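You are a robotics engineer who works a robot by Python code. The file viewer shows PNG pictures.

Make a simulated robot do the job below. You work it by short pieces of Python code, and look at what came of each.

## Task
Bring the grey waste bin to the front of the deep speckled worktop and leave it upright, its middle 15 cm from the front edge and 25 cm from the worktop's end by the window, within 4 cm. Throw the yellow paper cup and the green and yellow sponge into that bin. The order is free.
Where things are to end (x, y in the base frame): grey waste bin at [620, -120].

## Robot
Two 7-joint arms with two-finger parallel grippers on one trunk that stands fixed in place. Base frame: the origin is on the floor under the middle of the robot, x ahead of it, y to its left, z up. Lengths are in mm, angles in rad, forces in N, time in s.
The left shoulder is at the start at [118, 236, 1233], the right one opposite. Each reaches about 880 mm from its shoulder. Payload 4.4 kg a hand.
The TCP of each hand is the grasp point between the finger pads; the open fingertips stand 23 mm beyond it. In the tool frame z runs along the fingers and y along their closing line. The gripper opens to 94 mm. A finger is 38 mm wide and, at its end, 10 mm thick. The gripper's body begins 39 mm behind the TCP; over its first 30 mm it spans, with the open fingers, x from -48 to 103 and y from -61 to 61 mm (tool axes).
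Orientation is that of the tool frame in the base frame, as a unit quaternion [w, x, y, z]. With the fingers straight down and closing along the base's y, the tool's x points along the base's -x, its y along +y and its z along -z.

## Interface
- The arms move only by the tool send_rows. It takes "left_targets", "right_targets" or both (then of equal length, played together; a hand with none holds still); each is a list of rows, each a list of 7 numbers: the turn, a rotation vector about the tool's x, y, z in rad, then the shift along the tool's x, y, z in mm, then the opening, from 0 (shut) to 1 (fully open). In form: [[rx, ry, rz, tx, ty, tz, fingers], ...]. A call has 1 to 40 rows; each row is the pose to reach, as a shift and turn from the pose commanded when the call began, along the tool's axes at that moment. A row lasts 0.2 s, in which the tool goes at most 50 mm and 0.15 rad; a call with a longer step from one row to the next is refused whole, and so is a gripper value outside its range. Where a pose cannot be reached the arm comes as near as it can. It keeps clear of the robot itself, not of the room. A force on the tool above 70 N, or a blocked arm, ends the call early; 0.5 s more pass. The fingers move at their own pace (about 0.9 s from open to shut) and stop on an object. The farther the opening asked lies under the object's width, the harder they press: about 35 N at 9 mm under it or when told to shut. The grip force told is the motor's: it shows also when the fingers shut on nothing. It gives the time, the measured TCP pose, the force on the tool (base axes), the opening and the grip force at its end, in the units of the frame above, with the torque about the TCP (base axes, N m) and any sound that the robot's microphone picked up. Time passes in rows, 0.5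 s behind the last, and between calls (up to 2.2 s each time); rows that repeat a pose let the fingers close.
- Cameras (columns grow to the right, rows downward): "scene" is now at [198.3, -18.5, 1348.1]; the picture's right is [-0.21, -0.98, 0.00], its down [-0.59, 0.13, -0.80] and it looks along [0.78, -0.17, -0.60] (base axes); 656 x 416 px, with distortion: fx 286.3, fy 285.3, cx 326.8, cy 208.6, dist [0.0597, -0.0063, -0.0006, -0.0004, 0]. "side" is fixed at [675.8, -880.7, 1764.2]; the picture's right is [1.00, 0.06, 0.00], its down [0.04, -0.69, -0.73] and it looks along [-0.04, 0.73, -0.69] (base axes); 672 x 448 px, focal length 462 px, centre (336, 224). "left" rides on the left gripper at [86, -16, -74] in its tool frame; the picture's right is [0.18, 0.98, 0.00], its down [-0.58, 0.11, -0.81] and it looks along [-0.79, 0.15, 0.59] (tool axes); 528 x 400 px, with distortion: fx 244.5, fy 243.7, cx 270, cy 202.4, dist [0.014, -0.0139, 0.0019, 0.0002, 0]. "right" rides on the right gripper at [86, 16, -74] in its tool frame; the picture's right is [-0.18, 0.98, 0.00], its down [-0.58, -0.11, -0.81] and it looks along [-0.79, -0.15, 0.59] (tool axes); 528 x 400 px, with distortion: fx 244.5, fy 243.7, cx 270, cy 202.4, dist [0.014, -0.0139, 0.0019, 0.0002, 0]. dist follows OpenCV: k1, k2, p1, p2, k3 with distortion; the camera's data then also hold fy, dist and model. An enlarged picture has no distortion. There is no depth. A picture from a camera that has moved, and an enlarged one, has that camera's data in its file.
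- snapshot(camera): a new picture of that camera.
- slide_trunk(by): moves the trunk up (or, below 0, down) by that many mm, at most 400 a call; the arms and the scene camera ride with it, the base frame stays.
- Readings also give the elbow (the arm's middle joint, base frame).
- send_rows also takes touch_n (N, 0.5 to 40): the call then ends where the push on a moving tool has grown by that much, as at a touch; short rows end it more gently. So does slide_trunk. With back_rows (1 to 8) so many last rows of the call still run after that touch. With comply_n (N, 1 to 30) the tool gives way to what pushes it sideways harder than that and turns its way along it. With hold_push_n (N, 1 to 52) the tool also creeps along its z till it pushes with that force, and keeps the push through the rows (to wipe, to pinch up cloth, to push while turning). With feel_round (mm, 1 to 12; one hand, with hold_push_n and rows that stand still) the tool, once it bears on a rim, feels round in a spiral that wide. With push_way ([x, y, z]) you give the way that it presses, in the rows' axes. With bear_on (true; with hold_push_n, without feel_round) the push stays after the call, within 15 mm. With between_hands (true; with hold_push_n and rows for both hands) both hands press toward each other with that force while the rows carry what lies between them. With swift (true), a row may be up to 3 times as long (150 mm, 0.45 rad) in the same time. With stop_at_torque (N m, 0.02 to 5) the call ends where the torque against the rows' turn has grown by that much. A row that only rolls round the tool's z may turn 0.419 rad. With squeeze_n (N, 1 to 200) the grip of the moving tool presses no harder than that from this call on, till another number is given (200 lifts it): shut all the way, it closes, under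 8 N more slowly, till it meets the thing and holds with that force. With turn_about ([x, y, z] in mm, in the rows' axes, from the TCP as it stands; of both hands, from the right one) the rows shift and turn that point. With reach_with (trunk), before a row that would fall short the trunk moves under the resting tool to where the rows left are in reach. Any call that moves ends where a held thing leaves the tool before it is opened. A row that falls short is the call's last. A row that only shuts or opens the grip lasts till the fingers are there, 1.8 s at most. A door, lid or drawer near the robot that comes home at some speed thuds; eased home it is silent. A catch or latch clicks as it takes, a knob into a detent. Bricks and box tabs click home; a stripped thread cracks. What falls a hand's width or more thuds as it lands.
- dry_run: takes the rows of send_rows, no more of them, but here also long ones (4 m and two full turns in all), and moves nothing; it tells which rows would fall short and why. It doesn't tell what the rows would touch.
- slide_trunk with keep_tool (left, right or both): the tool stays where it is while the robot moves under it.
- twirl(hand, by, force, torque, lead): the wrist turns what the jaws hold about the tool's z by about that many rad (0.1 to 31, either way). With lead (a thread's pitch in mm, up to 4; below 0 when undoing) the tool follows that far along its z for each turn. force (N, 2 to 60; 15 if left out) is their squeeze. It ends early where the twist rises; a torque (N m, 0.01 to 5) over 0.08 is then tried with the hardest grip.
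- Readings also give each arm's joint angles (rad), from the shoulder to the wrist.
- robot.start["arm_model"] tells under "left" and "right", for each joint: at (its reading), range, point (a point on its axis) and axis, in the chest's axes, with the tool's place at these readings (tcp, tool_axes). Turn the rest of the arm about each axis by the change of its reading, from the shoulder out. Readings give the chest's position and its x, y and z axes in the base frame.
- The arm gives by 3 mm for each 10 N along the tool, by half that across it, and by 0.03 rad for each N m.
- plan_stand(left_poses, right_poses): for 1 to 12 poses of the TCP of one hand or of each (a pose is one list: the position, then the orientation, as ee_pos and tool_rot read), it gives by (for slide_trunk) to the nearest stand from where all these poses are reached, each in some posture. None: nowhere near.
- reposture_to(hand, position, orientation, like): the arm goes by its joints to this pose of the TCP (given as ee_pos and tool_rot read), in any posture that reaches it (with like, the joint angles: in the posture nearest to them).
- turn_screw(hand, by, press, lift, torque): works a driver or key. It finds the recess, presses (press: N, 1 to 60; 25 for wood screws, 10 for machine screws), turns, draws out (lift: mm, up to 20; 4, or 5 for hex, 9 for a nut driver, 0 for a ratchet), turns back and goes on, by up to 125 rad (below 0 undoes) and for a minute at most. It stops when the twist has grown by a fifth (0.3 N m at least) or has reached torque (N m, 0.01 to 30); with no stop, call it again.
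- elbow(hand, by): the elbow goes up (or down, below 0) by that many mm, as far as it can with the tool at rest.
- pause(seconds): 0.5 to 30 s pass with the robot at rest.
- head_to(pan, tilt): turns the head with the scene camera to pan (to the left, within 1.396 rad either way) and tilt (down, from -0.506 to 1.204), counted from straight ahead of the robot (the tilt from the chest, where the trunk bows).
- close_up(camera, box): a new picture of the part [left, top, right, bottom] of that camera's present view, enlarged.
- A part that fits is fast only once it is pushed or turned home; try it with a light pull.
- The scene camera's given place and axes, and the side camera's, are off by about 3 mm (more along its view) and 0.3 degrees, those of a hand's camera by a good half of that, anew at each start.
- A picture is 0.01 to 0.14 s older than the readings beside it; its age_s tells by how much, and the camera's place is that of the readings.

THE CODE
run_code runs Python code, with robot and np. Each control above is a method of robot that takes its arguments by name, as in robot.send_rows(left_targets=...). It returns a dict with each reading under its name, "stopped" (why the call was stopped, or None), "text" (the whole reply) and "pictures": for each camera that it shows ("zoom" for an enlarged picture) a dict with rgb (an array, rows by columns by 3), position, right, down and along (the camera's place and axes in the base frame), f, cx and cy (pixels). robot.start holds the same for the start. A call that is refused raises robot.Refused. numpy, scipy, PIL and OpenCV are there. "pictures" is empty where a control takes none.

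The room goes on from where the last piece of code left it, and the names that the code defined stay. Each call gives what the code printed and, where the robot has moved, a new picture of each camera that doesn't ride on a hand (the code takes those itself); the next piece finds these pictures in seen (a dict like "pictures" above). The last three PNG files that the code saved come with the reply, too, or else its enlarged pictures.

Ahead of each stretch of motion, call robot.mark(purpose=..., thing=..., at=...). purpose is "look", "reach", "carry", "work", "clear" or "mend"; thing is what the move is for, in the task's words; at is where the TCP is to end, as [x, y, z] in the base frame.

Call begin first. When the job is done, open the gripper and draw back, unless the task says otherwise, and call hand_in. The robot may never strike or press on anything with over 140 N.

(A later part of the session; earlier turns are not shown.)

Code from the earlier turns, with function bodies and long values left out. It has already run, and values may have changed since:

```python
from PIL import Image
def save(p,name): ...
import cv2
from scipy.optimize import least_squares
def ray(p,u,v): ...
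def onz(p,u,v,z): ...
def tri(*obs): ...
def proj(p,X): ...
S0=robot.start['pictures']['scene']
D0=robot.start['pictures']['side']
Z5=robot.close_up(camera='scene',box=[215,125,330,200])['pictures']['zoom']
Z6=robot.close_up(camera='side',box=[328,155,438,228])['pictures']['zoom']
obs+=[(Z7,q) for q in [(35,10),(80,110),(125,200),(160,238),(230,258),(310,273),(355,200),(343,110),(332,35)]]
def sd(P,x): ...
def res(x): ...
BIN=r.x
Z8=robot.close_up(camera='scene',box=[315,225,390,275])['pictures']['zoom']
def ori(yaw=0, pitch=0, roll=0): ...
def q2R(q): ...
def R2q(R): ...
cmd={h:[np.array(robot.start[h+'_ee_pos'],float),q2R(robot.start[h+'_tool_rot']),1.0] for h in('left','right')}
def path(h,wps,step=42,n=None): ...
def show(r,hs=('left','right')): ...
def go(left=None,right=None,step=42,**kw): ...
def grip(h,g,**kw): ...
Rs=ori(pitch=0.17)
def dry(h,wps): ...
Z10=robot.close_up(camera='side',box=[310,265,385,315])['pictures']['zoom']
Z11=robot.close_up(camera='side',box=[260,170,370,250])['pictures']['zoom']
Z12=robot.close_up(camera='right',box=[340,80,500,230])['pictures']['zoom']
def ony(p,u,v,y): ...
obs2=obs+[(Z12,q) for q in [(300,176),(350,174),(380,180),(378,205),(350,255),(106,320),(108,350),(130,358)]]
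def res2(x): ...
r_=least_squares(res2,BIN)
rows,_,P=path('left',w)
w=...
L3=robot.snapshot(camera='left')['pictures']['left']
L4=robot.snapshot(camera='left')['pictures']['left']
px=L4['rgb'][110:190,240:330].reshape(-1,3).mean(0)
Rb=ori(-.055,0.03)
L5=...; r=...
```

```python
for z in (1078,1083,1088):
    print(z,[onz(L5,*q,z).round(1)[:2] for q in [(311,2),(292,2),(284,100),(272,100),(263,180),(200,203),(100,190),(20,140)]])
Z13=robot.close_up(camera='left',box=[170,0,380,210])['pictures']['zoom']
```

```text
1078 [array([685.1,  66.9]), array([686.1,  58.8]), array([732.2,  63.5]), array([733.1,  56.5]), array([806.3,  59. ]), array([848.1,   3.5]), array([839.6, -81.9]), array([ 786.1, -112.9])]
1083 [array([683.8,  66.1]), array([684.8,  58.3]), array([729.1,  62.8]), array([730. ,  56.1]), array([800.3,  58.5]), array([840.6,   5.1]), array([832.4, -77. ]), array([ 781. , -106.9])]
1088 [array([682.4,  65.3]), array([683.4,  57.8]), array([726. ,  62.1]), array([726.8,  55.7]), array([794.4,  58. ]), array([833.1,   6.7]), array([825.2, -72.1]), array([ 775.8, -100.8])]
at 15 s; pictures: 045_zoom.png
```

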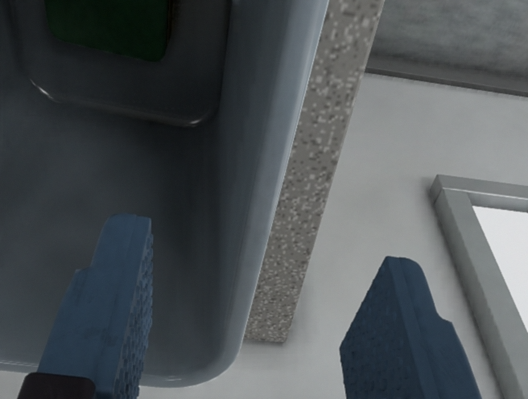

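```python
Rb=ori(-.058,0.02,-0.07)
r=go(left=[([742,57.5,1069],Rb,0.42)],step=30)
if not r['stopped'] and np.linalg.norm(r['left_force'])<4:
    r=grip('left',0,squeeze_n=200)
save(robot.snapshot(camera='left')['pictures']['left'],'a.png')
save(robot.close_up(camera='scene',box=[170,100,370,280])['pictures']['zoom'],'b.png')
```

```text
t 16.6 stopped None
left {'ee_pos': [740.8, 57.3, 1070.1], 'tool_rot': [0.007, 0.028, 0.999, -0.033], 'force': [-0.5, 0.2, -0.9], 'moment': [-0.01, -0.03, -0.02], 'grip_width': 40.5, 'grip_force': 0.1, 'elbow': [486.1, 305.9, 1251.6]}
t 17.4 stopped None
left {'ee_pos': [740.8, 57.1, 1070.3], 'tool_rot': [0.007, 0.028, 0.999, -0.033], 'force': [0.2, -1.1, -0.8], 'moment': [0.02, -0.01, 0.02], 'grip_width': 9.4, 'grip_force': 35.3, 'elbow': [486.1, 305.9, 1251.6]}
at 17 s; pictures: scene, side, a.png, b.png
```

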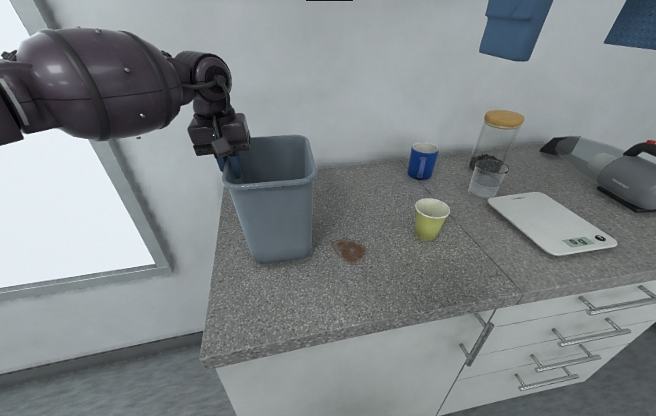

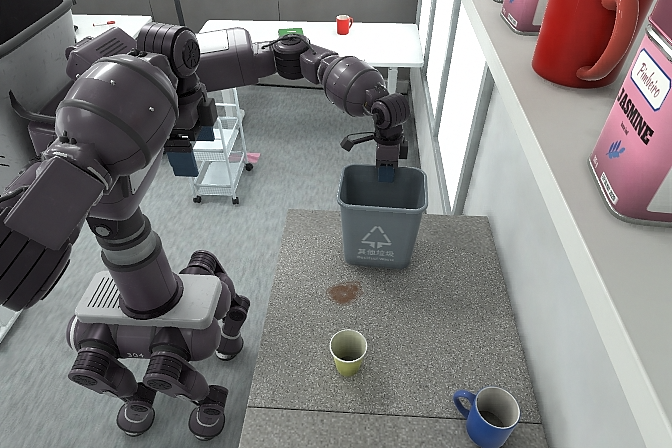

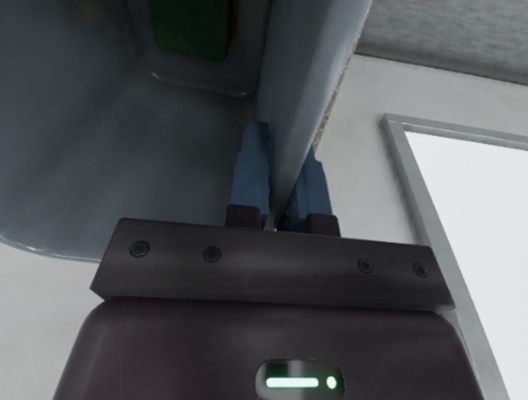

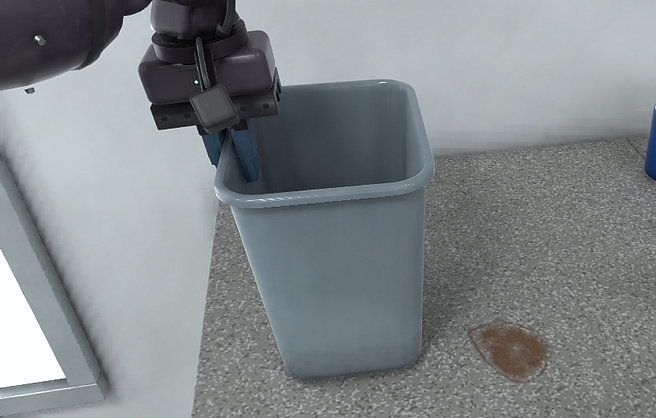

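```python
robot.mark(purpose='carry',thing='grey waste bin',at=[620,-40,1070])
Rb2=ori(0,0.02,-0.07)
r=go(left=[([734,51,1105],Rb,0),([680,8,1115],ori(-.03,.02,-.07),0),([630,-32,1108],Rb2,0),([620.5,-40,1092],Rb2,0)],step=25)
save(robot.snapshot(camera='left')['pictures']['left'],'a.png')
Z14=robot.close_up(camera='scene',box=[220,120,420,330])['pictures']['zoom'];save(Z14,'b.png')
Z15=robot.close_up(camera='side',box=[250,150,420,320])['pictures']['zoom'];save(Z15,'c.png')
```

```text
t 20.0 stopped None
left {'ee_pos': [620.7, -40.8, 1090.2], 'tool_rot': [0.01, 0.002, 0.999, -0.035], 'force': [0.2, 0.3, -1.3], 'moment': [0.22, -0.01, 0.02], 'grip_width': 9.2, 'grip_force': 34.8, 'elbow': [488.6, 292.6, 1277.2]}
at 20 s; pictures: scene, side, a.png, b.png, c.png
```

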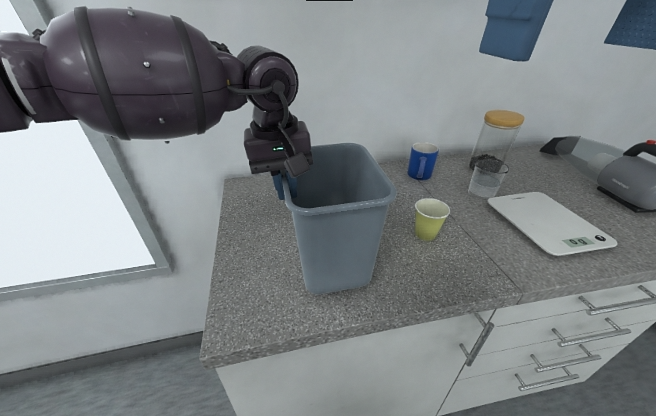

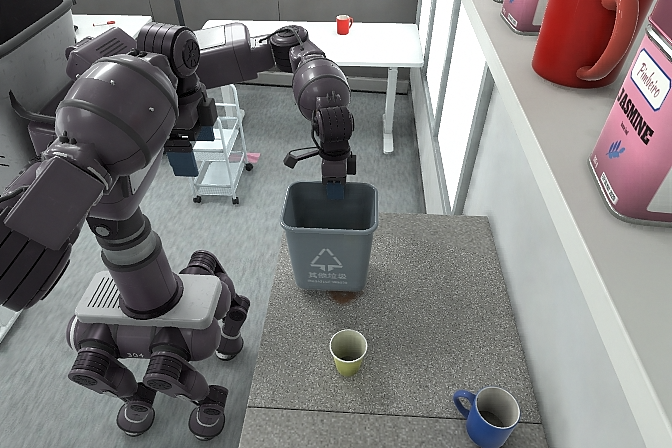

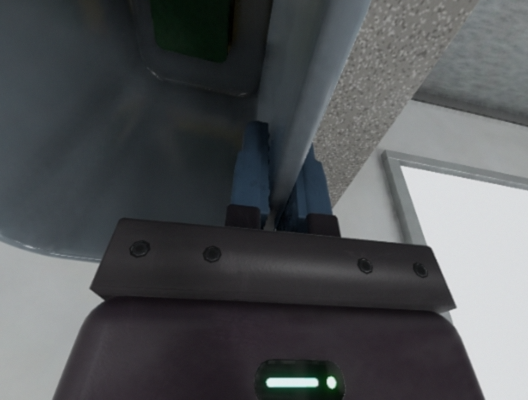

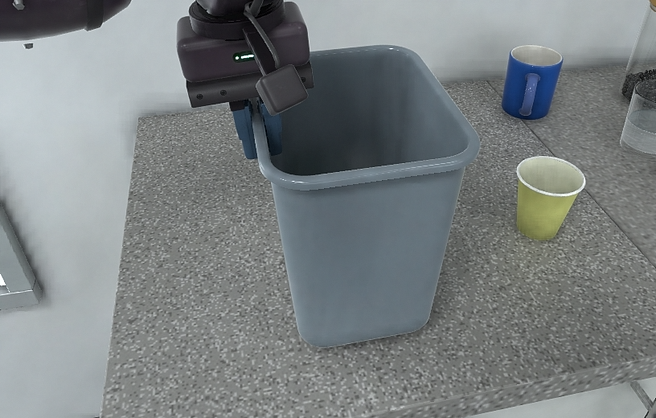

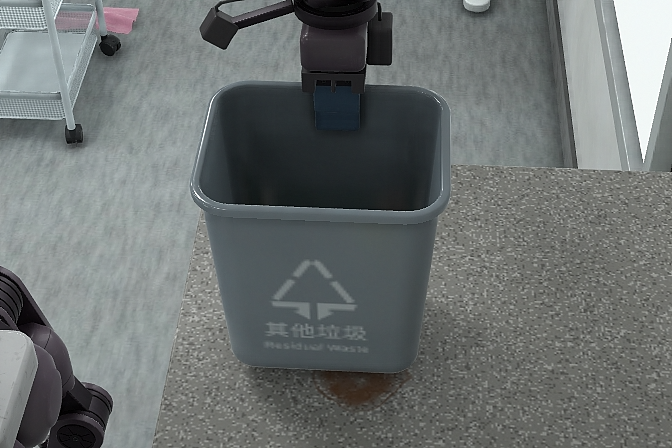

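```python
r=go(left=[([620.5,-40,1069],Rb2,0)],step=6,touch_n=4)
print(r['text'])
```

```text
t 21.6 stopped None
left {'ee_pos': [620.8, -41.2, 1070.4], 'tool_rot': [0.01, 0.002, 0.999, -0.036], 'force': [0.7, 0.9, 1.7], 'moment': [0.17, 0.17, -0.02], 'grip_width': 9.2, 'grip_force': 35.1, 'elbow': [490.6, 289.1, 1264.2]}
time: 21.6
left_ee_pos: [620.8, -41.2, 1070.4]
left_tool_rot: [0.01, 0.002, 0.999, -0.036]
left_force: [0.7, 0.9, 1.7]
left_moment: [0.17, 0.17, -0.02]
left_grip_width: 9.2
left_grip_force: 35.1
left_joint angles: [1.777, 0.602, -1.414, 1.522, -1.449, 1.384, -1.866]
left_elbow: [490.6, 289.1, 1264.2]
right_ee_pos: [392.8, -238.5, 1329.5]
right_tool_rot: [0.0, 0.0, 1.0, 0.0]
right_force: [-0.2, 0.4, 0.2]
right_moment: [0.01, 0.01, 0.01]
right_grip_width: 94.1
right_grip_force: 0.1
right_joint angles: [1.916, 1.525, -0.929, 2.218, -0.857, 1.861, -1.85]
right_elbow: [280.4, -541.0, 1372.8]
left joints allow a turn about the tool's z of: [1.047, -5.585]
trunk travel left (down, up): [-219.0, 170.0]
chest position: [73.8, 0.0, 1209.7]
chest axes: [[0.9856, 0.0, -0.169], [0.0, 1.0, 0.0], [0.169, 0.0, 0.9856]]
head pan, tilt: [-0.215, 0.644]
at 22 s; pictures: scene, side
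```

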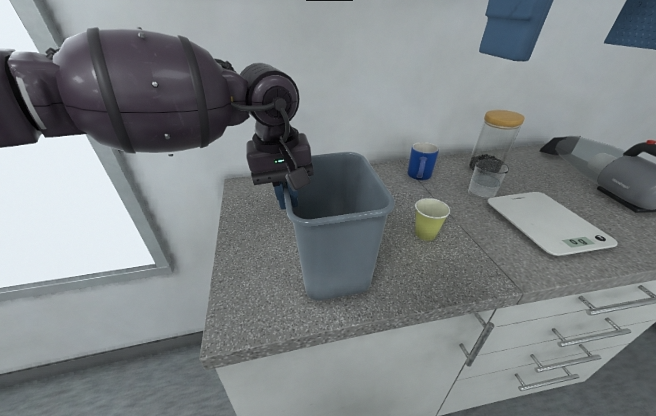

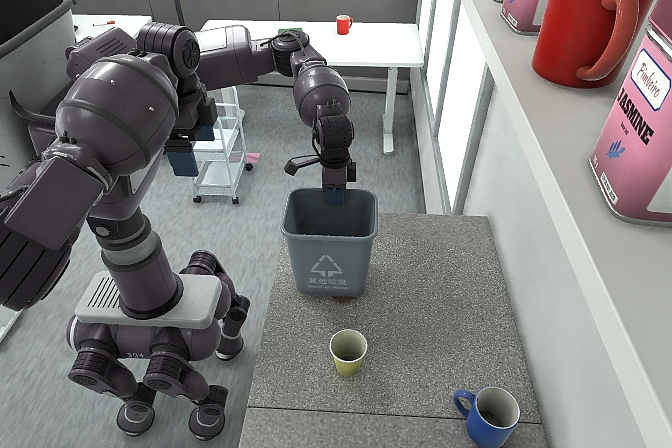

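```python
robot.mark(purpose='clear',thing='grey waste bin',at=[540,180,1200])
r=grip('left',0.42)
assert r['left_grip_width']>25
r=go(left=[([619,-34,1135],Rb2,0.42),([595,40,1185],ori(),0.42),([540,180,1200],ori(),0.42)])
Rc=ori(0,0.05)
w=[([600,-355,1130],Rc,1),([667,-373,1010],Rc,1)]
t=robot.dry_run(right_targets=path('right',w)[0])['text'];print(t)
assert not r['stopped'] and 'every row' in t
robot.mark(purpose='reach',thing='yellow paper cup',at=[671,-373,932])
r=go(right=w)
R1=robot.snapshot(camera='right')['pictures']['right'];save(R1,'a.png')
Z16=robot.close_up(camera='right',box=[160,20,380,190])['pictures']['zoom'];save(Z16,'b.png')
```

```text
t 22.5 stopped None
left {'ee_pos': [619.7, -40.6, 1068.9], 'tool_rot': [0.009, 0.002, 0.999, -0.036], 'force': [-1.1, -0.3, 0.0], 'moment': [-0.02, -0.01, 0.01], 'grip_width': 39.3, 'grip_force': 0.1, 'elbow': [490.1, 293.6, 1264.6]}
t 25.0 stopped None
left {'ee_pos': [540.9, 178.5, 1200.9], 'tool_rot': [0.002, 0.002, 1.0, -0.002], 'force': [0.2, 0.3, -0.1], 'moment': [0.0, 0.03, 0.01], 'grip_width': 39.3, 'grip_force': 0.0, 'elbow': [377.8, 487.0, 1340.1]}
every row is in reach
t 28.3 stopped None
right {'ee_pos': [667.1, -374.1, 1009.3], 'tool_rot': [0.023, -0.001, 1.0, 0.0], 'force': [0.0, 0.1, -0.2], 'moment': [-0.02, 0.0, -0.01], 'grip_width': 94.1, 'grip_force': 0.0, 'elbow': [352.3, -532.1, 1225.0]}
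at 28 s; pictures: scene, side, a.png, b.png
```

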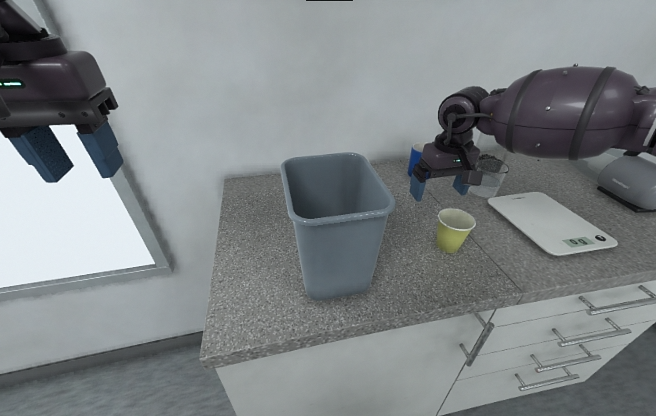

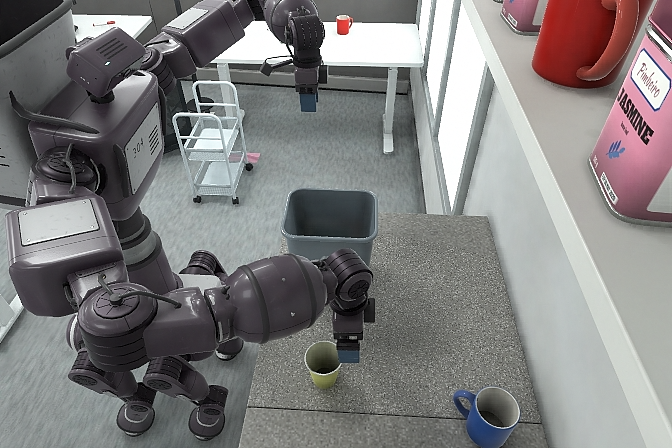

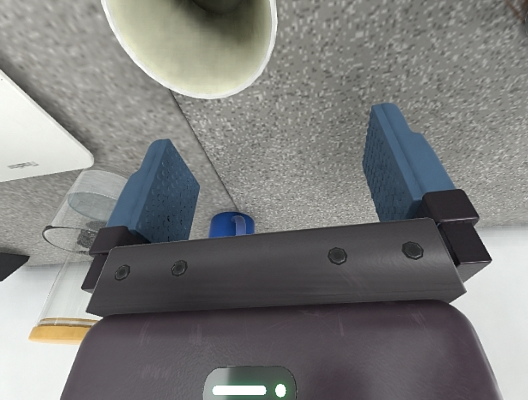

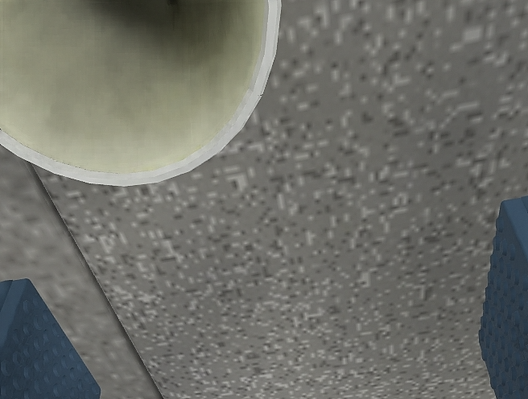

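```python
print(r['text'])
Z17=robot.close_up(camera='scene',box=[418,195,493,260])['pictures']['zoom']
Z18=robot.close_up(camera='side',box=[275,325,375,400])['pictures']['zoom']
R2=robot.snapshot(camera='right')['pictures']['right']
save(Z17,'a.png');save(Z18,'b.png');save(R2,'c.png')
for z in (944,947,950):
    P=np.array([onz(R1,*q,z) for q in [(102,2),(122,46),(165,86),(210,99),(250,85),(272,52),(277,10)]])
    f=least_squares(lambda x:np.hypot(P[:,0]-x[0],P[:,1]-x[1])-x[2],[620,-390,35]);print(z,f.x.round(1),f.fun.round(1))
```

```text
time: 28.3
left_ee_pos: [541.4, 178.7, 1200.9]
left_tool_rot: [0.001, 0.002, 1.0, -0.001]
left_force: [-0.6, 0.6, 0.4]
left_moment: [-0.01, 0.01, 0.01]
left_grip_width: 39.3
left_grip_force: 0.2
left_joint angles: [1.84, 1.234, -1.29, 1.99, -1.239, 1.602, -1.976]
left_elbow: [377.8, 487.0, 1340.1]
right_ee_pos: [667.1, -374.1, 1009.3]
right_tool_rot: [0.023, -0.001, 1.0, 0.0]
right_force: [0.0, 0.1, -0.2]
right_moment: [-0.02, 0.0, -0.01]
right_grip_width: 94.1
right_grip_force: 0.0
right_joint angles: [1.349, 1.269, -1.236, 1.543, -1.562, 1.375, -2.571]
right_elbow: [352.3, -532.1, 1225.0]
right joints allow a turn about the tool's z of: [5.585, -0.349]
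trunk travel left (down, up): [-219.0, 170.0]
chest position: [74.1, 0.1, 1209.4]
chest axes: [[0.9855, 0.0, -0.1699], [0.0, 1.0, -0.0001], [0.1699, 0.0001, 0.9855]]
head pan, tilt: [-0.215, 0.644]
944 [ 620.1 -401.9   40.1] [-0.1  0.1  0.   0.1 -0.1 -0.1  0.2]
947 [ 619.1 -400.9   39.3] [-0.1  0.1  0.   0.1 -0.1 -0.1  0.2]
950 [ 618.2 -400.    38.4] [-0.1  0.1  0.   0.1 -0.1 -0.1  0.2]
at 28 s; pictures: a.png, b.png, c.png
```

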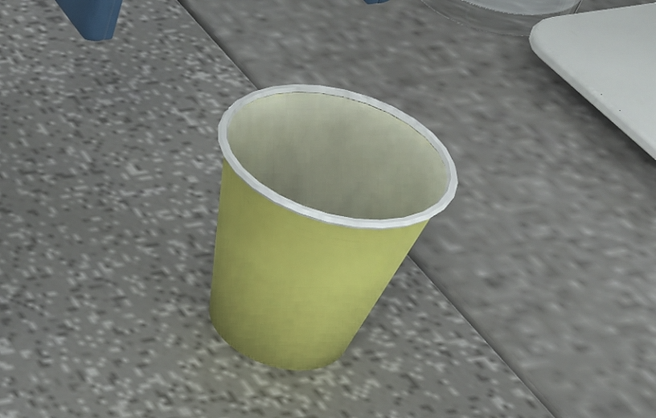

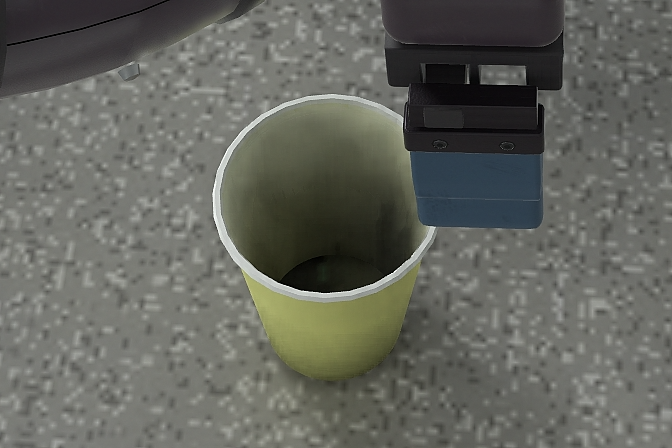

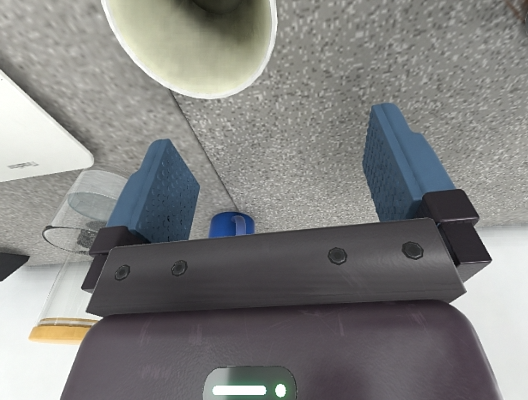

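```python
c,e=tri((Z17,338,156),(Z18,328,198));print(c,e)
assert np.linalg.norm(c[:2]-[619,-400])<5
robot.mark(purpose='reach',thing='yellow paper cup',at=[619,-400,935])
r=go(right=[([624,-397,1000],Rc,1),([617,-400,980],Rc,1),([619,-400,935],Rc,1)],step=18)
R3=robot.snapshot(camera='right')['pictures']['right'];save(R3,'a.png')
```

```text
[ 623.1 -403.5  946.4] [0.7, 0.7]
Traceback (most recent call last):
  File "code19", line 3, in <module>
    assert np.linalg.norm(c[:2]-[619,-400])<5
           ^^^^^^^^^^^^^^^^^^^^^^^^^^^^^^^^^^
AssertionError
at 28 s; pictures: none, as the robot has not moved
```

```python
robot.mark(purpose='reach',thing='yellow paper cup',at=[621,-401.5,935])
r=go(right=[([626,-398.5,1000],Rc,1),([619,-401.5,980],Rc,1),([621,-401.5,935],Rc,1)],step=18)
R3=robot.snapshot(camera='right')['pictures']['right'];save(R3,'a.png')
```

```text
t 30.5 stopped None
right {'ee_pos': [620.0, -402.3, 933.8], 'tool_rot': [0.023, -0.001, 1.0, 0.0], 'force': [0.7, 0.1, 0.5], 'moment': [-0.02, 0.0, -0.04], 'grip_width': 94.1, 'grip_force': 0.0, 'elbow': [322.5, -557.3, 1205.0]}
at 30 s; pictures: scene, side, a.png
```

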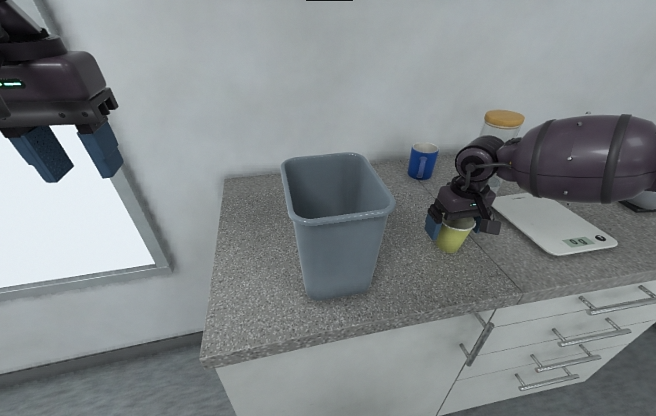

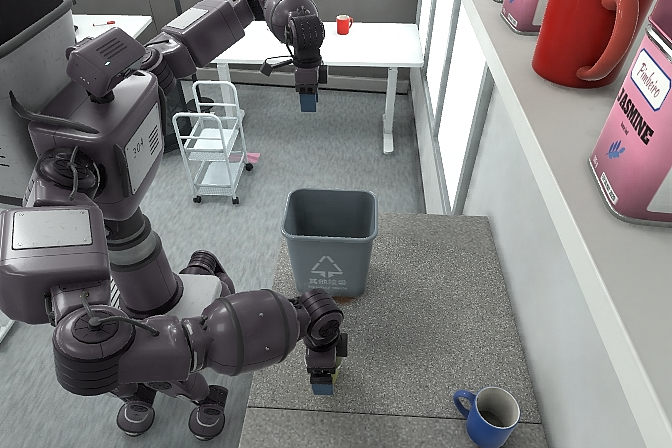

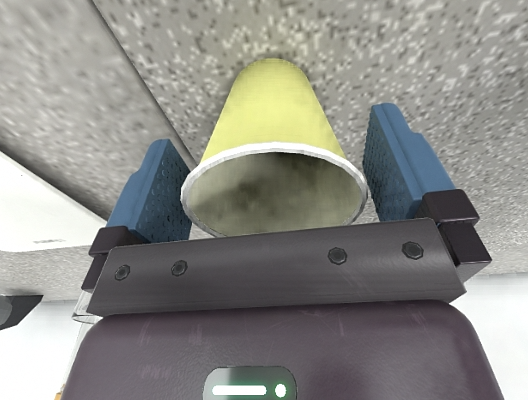

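```python
r=grip('right',0,squeeze_n=4)
R4=robot.snapshot(camera='right')['pictures']['right'];save(R4,'a.png')
w=[([621,-392,1040],Rc,0),([621,-325,1160],Rc,0),([620,-230,1192],Rc,0),([619,-135,1180],Rc,0),([620,-120,1090],Rc,0)]
rows,_,P=path('right',w);print(P.round())
print(robot.dry_run(right_targets=rows)['text'])
```

```text
t 32.6 stopped None
right {'ee_pos': [619.8, -402.2, 934.3], 'tool_rot': [0.023, -0.001, 1.0, 0.0], 'force': [-0.6, -0.6, -0.7], 'moment': [0.0, 0.02, 0.01], 'grip_width': 70.1, 'grip_force': 2.9, 'elbow': [322.5, -557.3, 1205.0]}
[[ 621. -401.  948.]
 [ 621. -400.  974.]
 [ 621. -396. 1013.]
 [ 621. -390. 1051.]
 [ 621. -377. 1088.]
 [ 621. -358. 1123.]
 [ 621. -334. 1153.]
 [ 621. -301. 1174.]
 [ 620. -264. 1187.]
 [ 620. -226. 1192.]
 [ 620. -186. 1190.]
 [ 619. -148. 1185.]
 [ 619. -126. 1157.]
 [ 620. -121. 1123.]
 [ 620. -120. 1101.]
 [ 620. -120. 1090.]]
every row is in reach
at 33 s; pictures: scene, side, a.png
```

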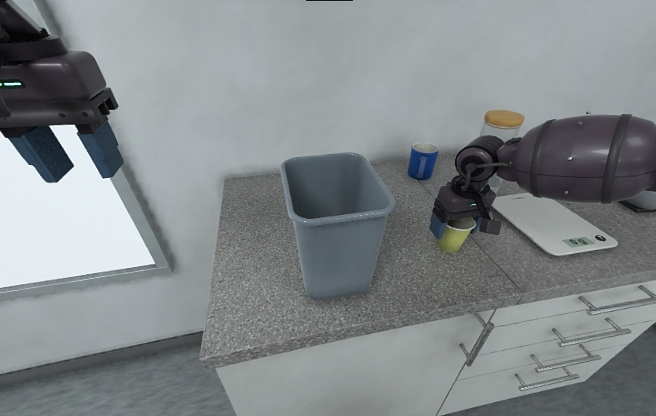

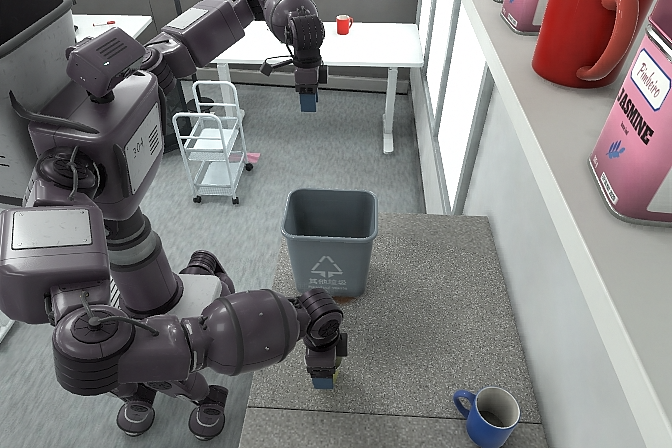

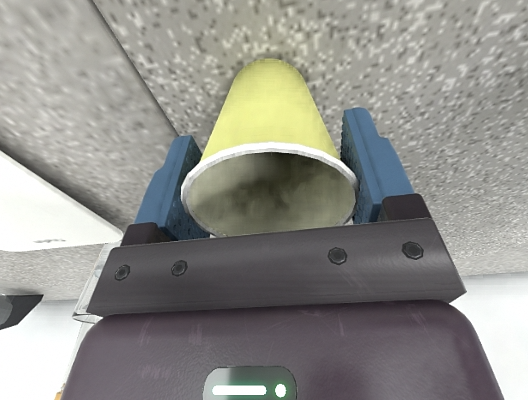

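```python
robot.mark(purpose='carry',thing='yellow paper cup',at=[620,-120,1090])
r=go(right=w,step=38)
R5=robot.snapshot(camera='right')['pictures']['right'];save(R5,'a.png')
```

```text
t 34.4 stopped stopped in row 8 (right hand): the held thing left the tool; the commanded pose is now the measured one
right {'ee_pos': [622.5, -341.8, 1142.3], 'tool_rot': [0.025, -0.001, 1.0, -0.001], 'force': [0.4, -0.2, 0.8], 'moment': [-0.02, -0.02, -0.03], 'grip_width': 59.9, 'grip_force': 0.1, 'elbow': [327.2, -542.7, 1286.6]}
at 34 s; pictures: scene, side, a.png
```

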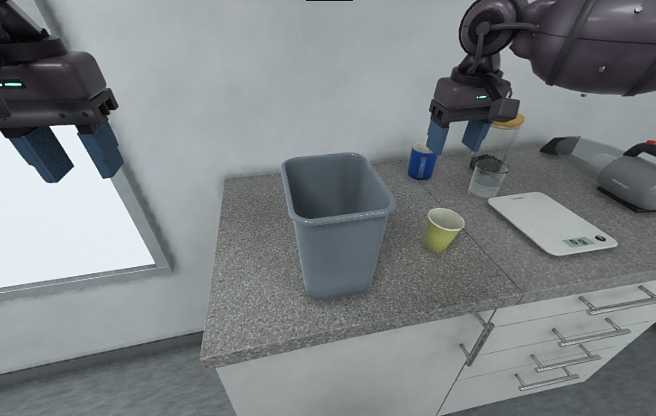

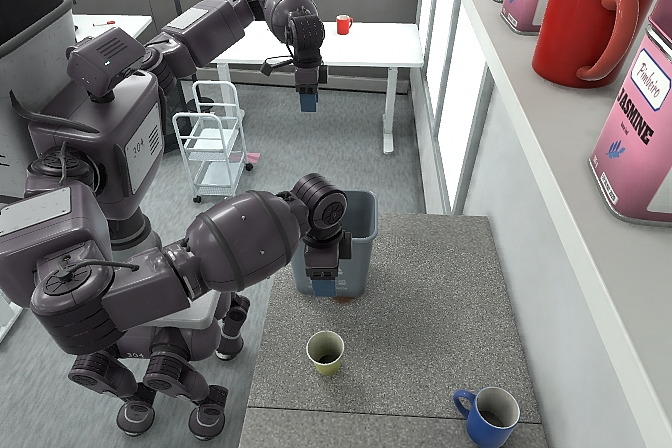

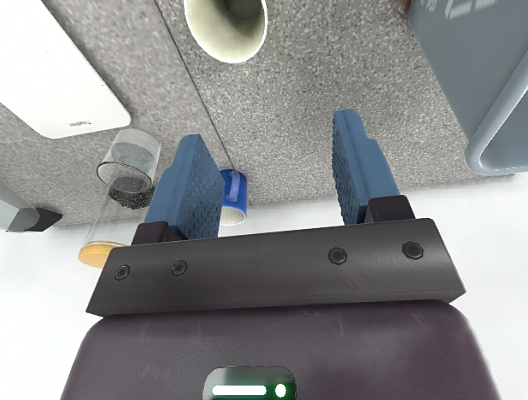

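```python
print(r['text'])
Z19=robot.close_up(camera='scene',box=[400,190,495,270])['pictures']['zoom']
Z20=robot.close_up(camera='side',box=[270,315,385,400])['pictures']['zoom']
s=robot.snapshot(camera='right');print(s['text']);R6=s['pictures']['right']
save(Z19,'a.png');save(Z20,'b.png');save(R6,'c.png')
```

```text
time: 34.4
left_ee_pos: [541.1, 178.7, 1201.3]
left_tool_rot: [0.001, 0.002, 1.0, -0.001]
left_force: [-0.5, 0.0, -0.4]
left_moment: [-0.03, 0.0, -0.01]
left_grip_width: 39.3
left_grip_force: 0.1
left_joint angles: [1.838, 1.232, -1.29, 1.99, -1.239, 1.602, -1.976]
left_elbow: [375.2, 487.0, 1340.0]
right_ee_pos: [622.5, -341.8, 1142.3]
right_tool_rot: [0.025, -0.001, 1.0, -0.001]
right_force: [0.4, -0.2, 0.8]
right_moment: [-0.02, -0.02, -0.03]
right_grip_width: 59.9
right_grip_force: 0.1
right_joint angles: [1.518, 1.391, -1.159, 1.745, -1.436, 1.576, -2.436]
right_elbow: [327.2, -542.7, 1286.6]
right joints allow a turn about the tool's z of: [5.411, -0.524]
trunk travel left (down, up): [-218.0, 170.0]
chest position: [73.3, 0.0, 1209.6]
chest axes: [[0.9855, -0.0002, -0.17], [0.0001, 1.0, -0.0007], [0.17, 0.0006, 0.9855]]
head pan, tilt: [-0.215, 0.644]
heard: thud
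stopped in row 8 (right hand): the held thing left the tool; the commanded pose is now the measured one
taken
at 37 s; pictures: a.png, b.png, c.png
```

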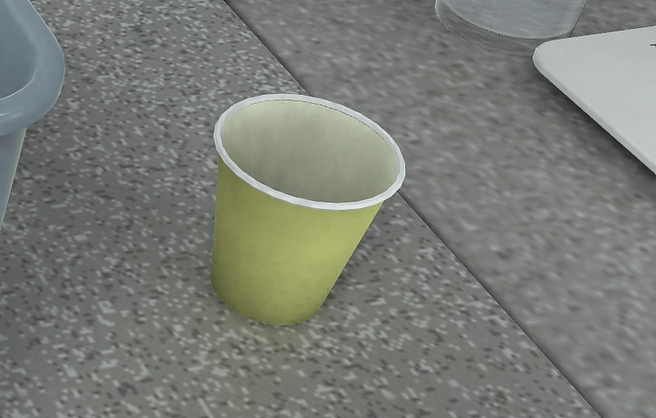

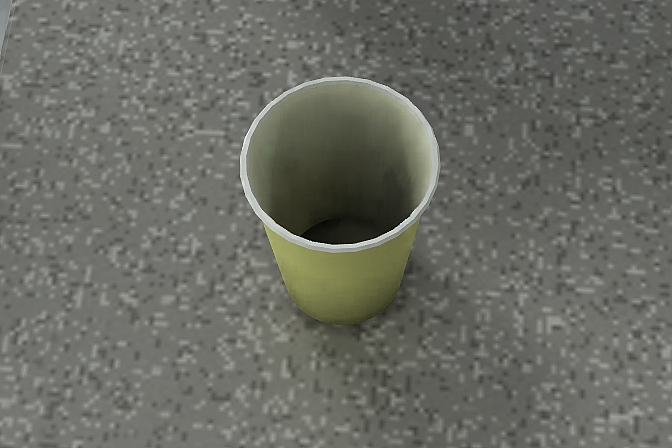

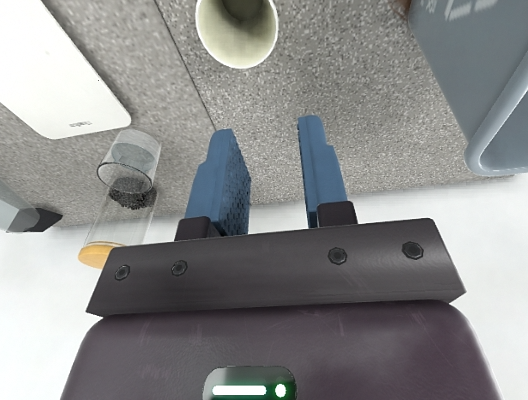

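```python
c,e=tri((Z19,310,152),(Z20,340,164));print(c,e)
P=np.array([onz(R6,*q,947) for q in [(195,15),(204,46),(240,69),(267,57),(278,28),(273,2)]])
f=least_squares(lambda x:np.hypot(P[:,0]-x[0],P[:,1]-x[1])-x[2],[620,-390,35]);print(f.x.round(1),f.fun.round(1))
cxy=(c[:2]+f.x[:2])/2;print(cxy)
assert np.linalg.norm(c[:2]-f.x[:2])<10
robot.mark(purpose='mend',thing='yellow paper cup',at=[float(cxy[0]),float(cxy[1]),930])
cmd['right'][2]=1.0
r=go(right=[([cxy[0]-3,cxy[1],995],Rc,1)],step=38,squeeze_n=8)
R7=robot.snapshot(camera='right')['pictures']['right']
im=np.array(R7['rgb']).copy()
a=np.linspace(0,2*np.pi,24)
for q in proj(R7,np.c_[cxy[0]+38.7*np.cos(a),cxy[1]+38.7*np.sin(a),948+0*a]): cv2.circle(im,tuple(int(round(v)) for v in q),1,(255,0,0),-1)
Image.fromarray(im).save('a.png')
```

```text
[ 630.2 -375.9  946. ] [0.8, 0.8]
[ 626.7 -372.8   38.6] [ 0.1 -0.2  0.3 -0.1 -0.2  0.2]
[ 628.45249323 -374.36756369]
t 38.3 stopped None
right {'ee_pos': [625.1, -375.1, 993.1], 'tool_rot': [0.026, -0.001, 1.0, -0.001], 'force': [-0.1, 0.1, -0.4], 'moment': [0.02, 0.01, -0.02], 'grip_width': 94.1, 'grip_force': 0.1, 'elbow': [325.9, -552.2, 1227.9]}
at 38 s; pictures: scene, side, a.png
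```

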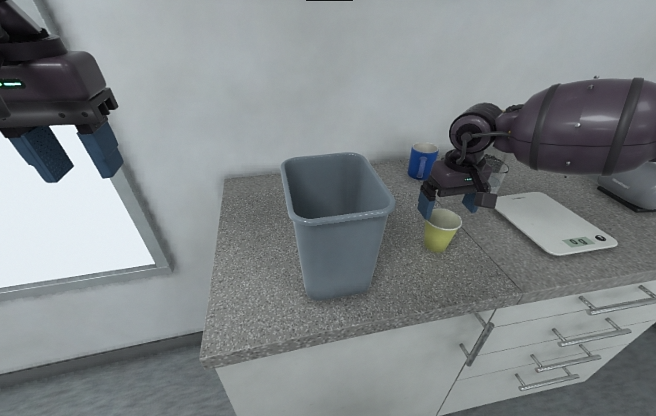

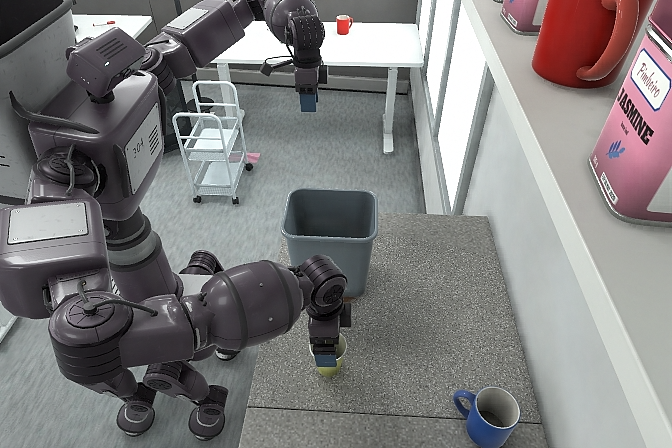

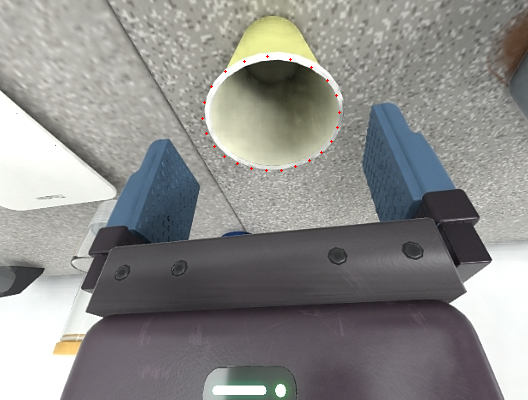

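```python
r=go(right=[([628.5,-373.5,930],Rc,1)],step=22)
if not r['stopped'] and np.linalg.norm(r['right_force'])<3:
    r=grip('right',0,squeeze_n=9)
R8=robot.snapshot(camera='right')['pictures']['right'];save(R8,'a.png')
save(robot.close_up(camera='scene',box=[390,170,510,270])['pictures']['zoom'],'b.png')
```

```text
t 39.8 stopped None
right {'ee_pos': [627.3, -373.2, 930.1], 'tool_rot': [0.025, -0.001, 1.0, -0.001], 'force': [0.4, 0.4, -0.3], 'moment': [0.03, 0.0, 0.0], 'grip_width': 94.1, 'grip_force': 0.0, 'elbow': [334.3, -546.5, 1199.7]}
t 41.9 stopped None
right {'ee_pos': [627.3, -373.2, 930.4], 'tool_rot': [0.025, -0.001, 1.0, -0.001], 'force': [0.0, -0.2, 0.8], 'moment': [0.02, 0.0, -0.01], 'grip_width': 69.6, 'grip_force': 4.4, 'elbow': [334.3, -546.5, 1199.7]}
at 42 s; pictures: scene, side, a.png, b.png
```

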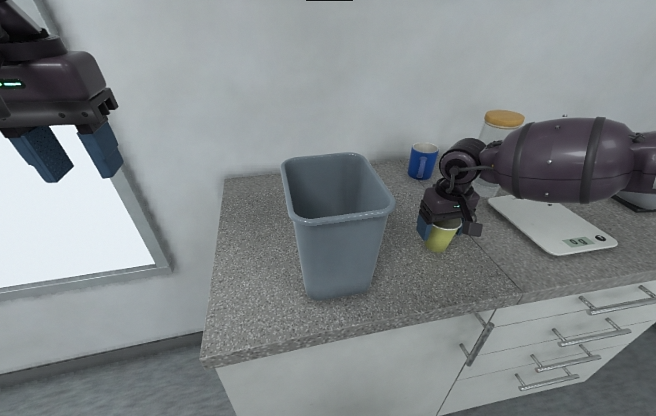

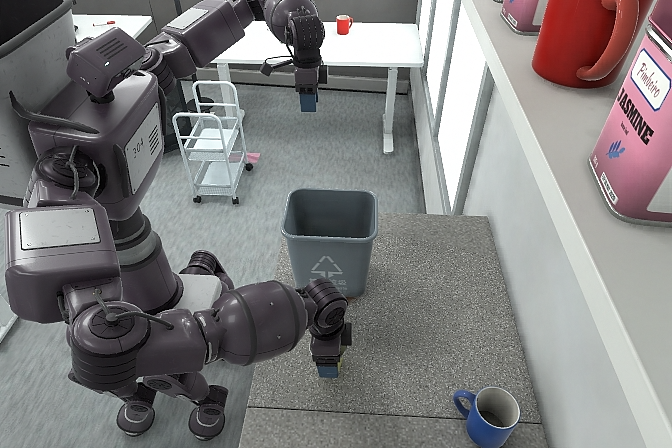

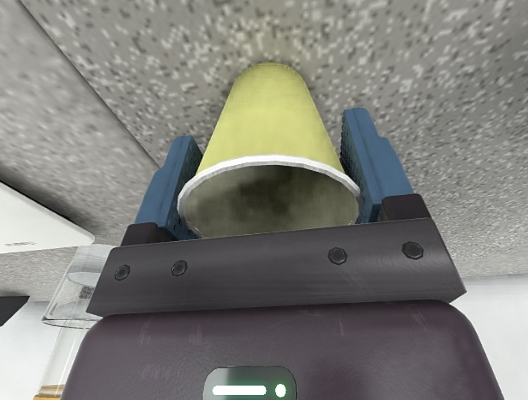

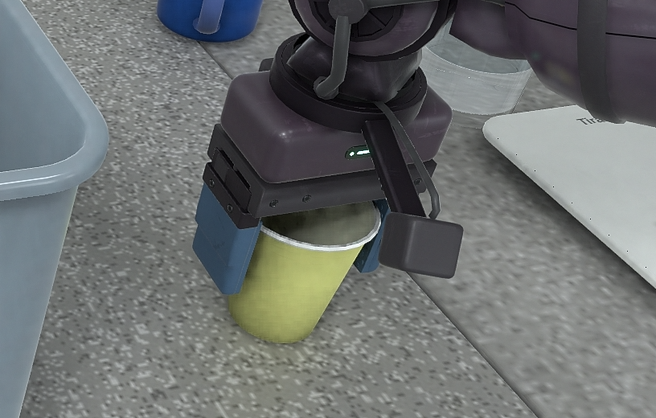

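```python
robot.mark(purpose='carry',thing='yellow paper cup',at=[620,-120,1090])
w=[([627,-367,1040],Rc,0),([624,-312,1155],Rc,0),([621,-225,1188],Rc,0),([619,-135,1176],Rc,0),([620,-120,1090],Rc,0)]
r=go(right=w,step=28)
R9=robot.snapshot(camera='right')['pictures']['right'];save(R9,'a.png')
```

```text
t 46.4 stopped None
right {'ee_pos': [619.8, -120.2, 1089.2], 'tool_rot': [0.025, 0.0, 1.0, 0.0], 'force': [0.3, 0.3, -0.2], 'moment': [0.01, -0.03, 0.0], 'grip_width': 58.2, 'grip_force': 6.1, 'elbow': [443.4, -423.0, 1246.3]}
at 46 s; pictures: scene, side, a.png
```

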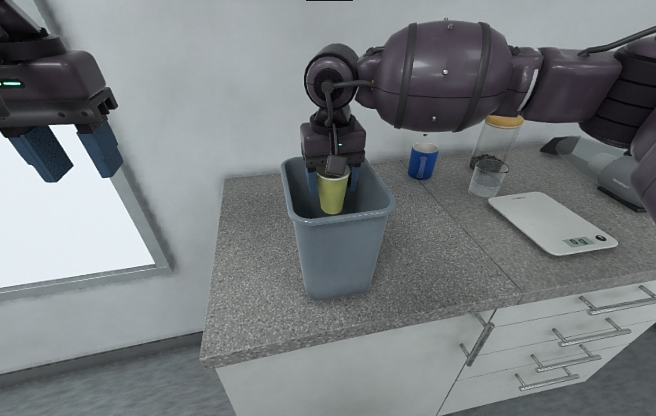

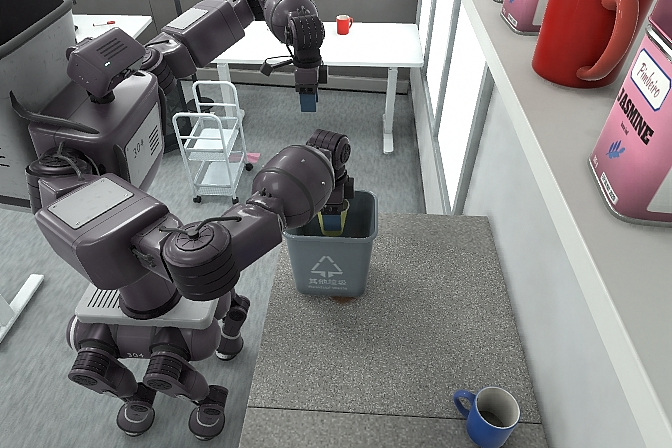

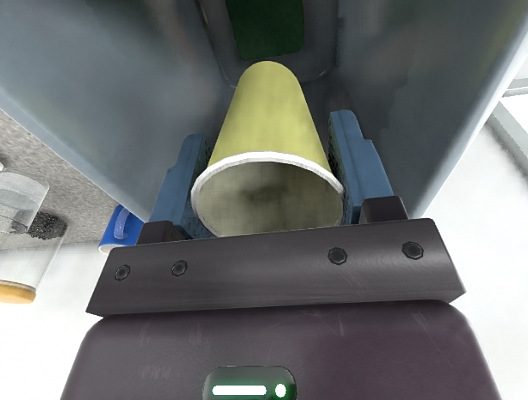

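```python
robot.mark(purpose='clear',thing='yellow paper cup',at=[520,-270,1230])
r=grip('right',1.0);print([l for l in r['text'].split('\n') if 'heard' in l])
R10=robot.snapshot(camera='right')['pictures']['right'];save(R10,'a.png')
px=R10['rgb'][110:150,240:300].reshape(-1,3).mean(0);print(px)
if px[1]-px[2]<15:
    r=go(right=[([612,-128,1160],Rc,1),([520,-270,1230],Rc,1)])
    R11=robot.snapshot(camera='right')['pictures']['right'];save(R11,'b.png')
```

```text
t 47.4 stopped None
right {'ee_pos': [619.8, -120.1, 1089.3], 'tool_rot': [0.025, 0.0, 1.0, 0.0], 'force': [0.1, 0.0, 0.0], 'moment': [-0.02, -0.01, 0.02], 'grip_width': 94.2, 'grip_force': 0.1, 'elbow': [444.3, -424.5, 1250.5]}
['heard: thud']
[70.50666667 74.93291667 75.22291667]
t 49.7 stopped None
right {'ee_pos': [518.1, -268.4, 1229.8], 'tool_rot': [0.026, 0.001, 1.0, 0.0], 'force': [-0.3, -0.8, -0.2], 'moment': [0.0, -0.01, 0.03], 'grip_width': 94.2, 'grip_force': 0.0, 'elbow': [314.3, -545.9, 1320.9]}
at 50 s; pictures: scene, side, a.png, b.png
```

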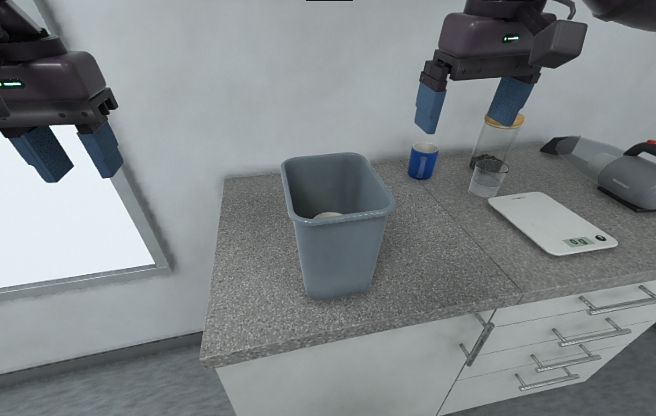

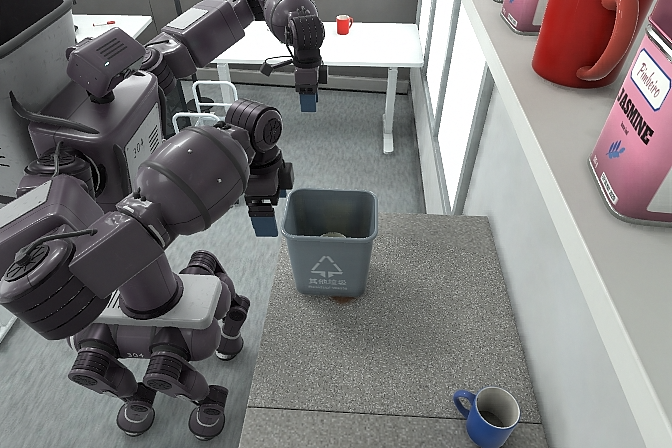

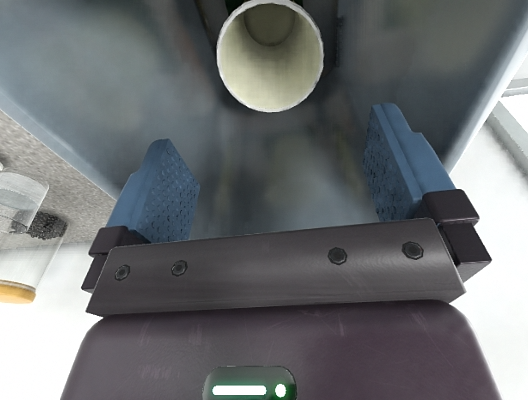

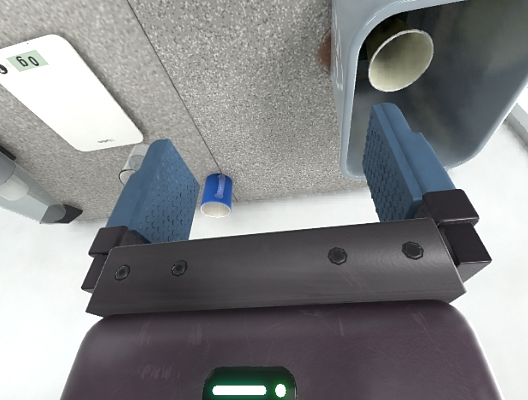

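```python
def rim(cx,cy,z=1082.5,a=101.5,b=81,r=32):
    out=[]
    for k,(sx,sy) in enumerate([(1,1),(-1,1),(-1,-1),(1,-1)]):
        for t in np.linspace(0,np.pi/2,6)+k*np.pi/2: out.append([cx+sx*(a-r)+r*np.cos(t),cy+sy*(b-r)+r*np.sin(t),z])
    return np.array(out)
for cam,box,nm in(('scene',[250,135,430,305],'a.png'),('side',[250,175,410,305],'b.png')):
    Z=robot.close_up(camera=cam,box=box)['pictures']['zoom'];im=np.array(Z['rgb']).copy()
    cv2.polylines(im,[proj(Z,rim(620,-120)).round().astype(np.int32)],True,(255,0,0),1);Image.fromarray(im).save(nm)
S=robot.snapshot(camera='scene')['pictures']['scene']
Image.fromarray(((S['rgb'].astype(int)+S0['rgb'])//2).astype(np.uint8)).save('c.png')
print('corner',onz(S0,200,358,865).round(),onz(D0,288.5,209,865).round())
```

```text
corner [473. 133. 865.] [478. 125. 865.]
at 50 s; pictures: a.png, b.png, c.png
```

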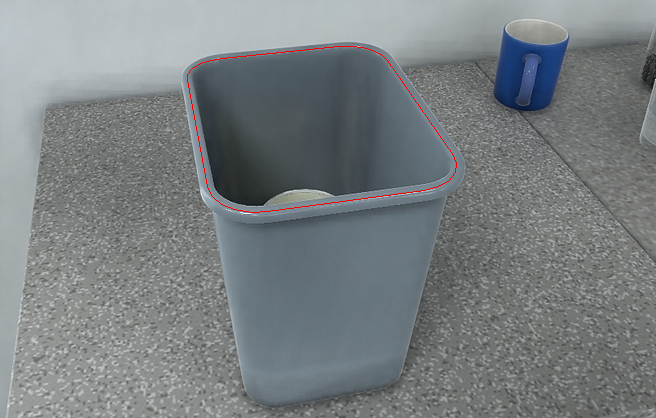

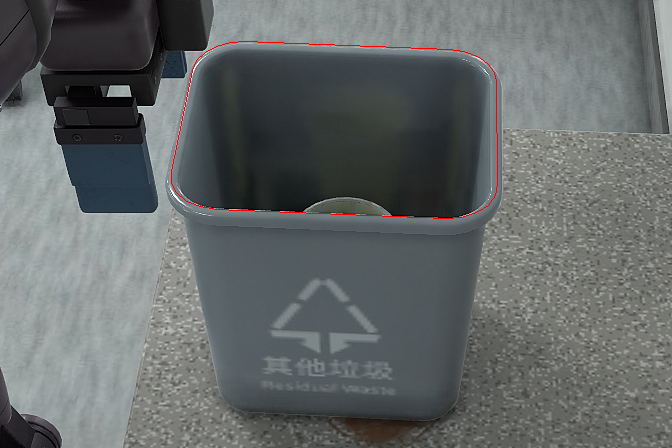

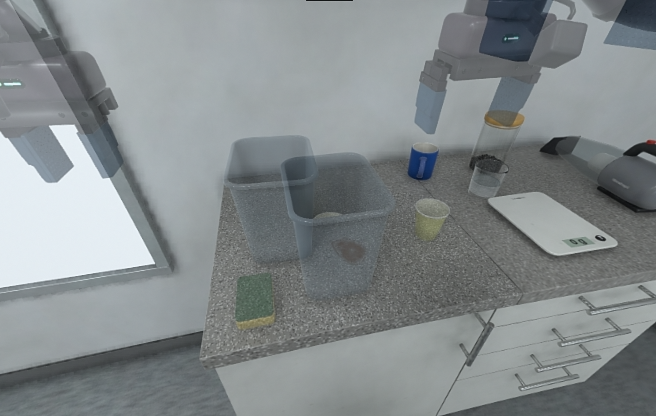

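Request:
hand_in()

```text
Handed in.
```

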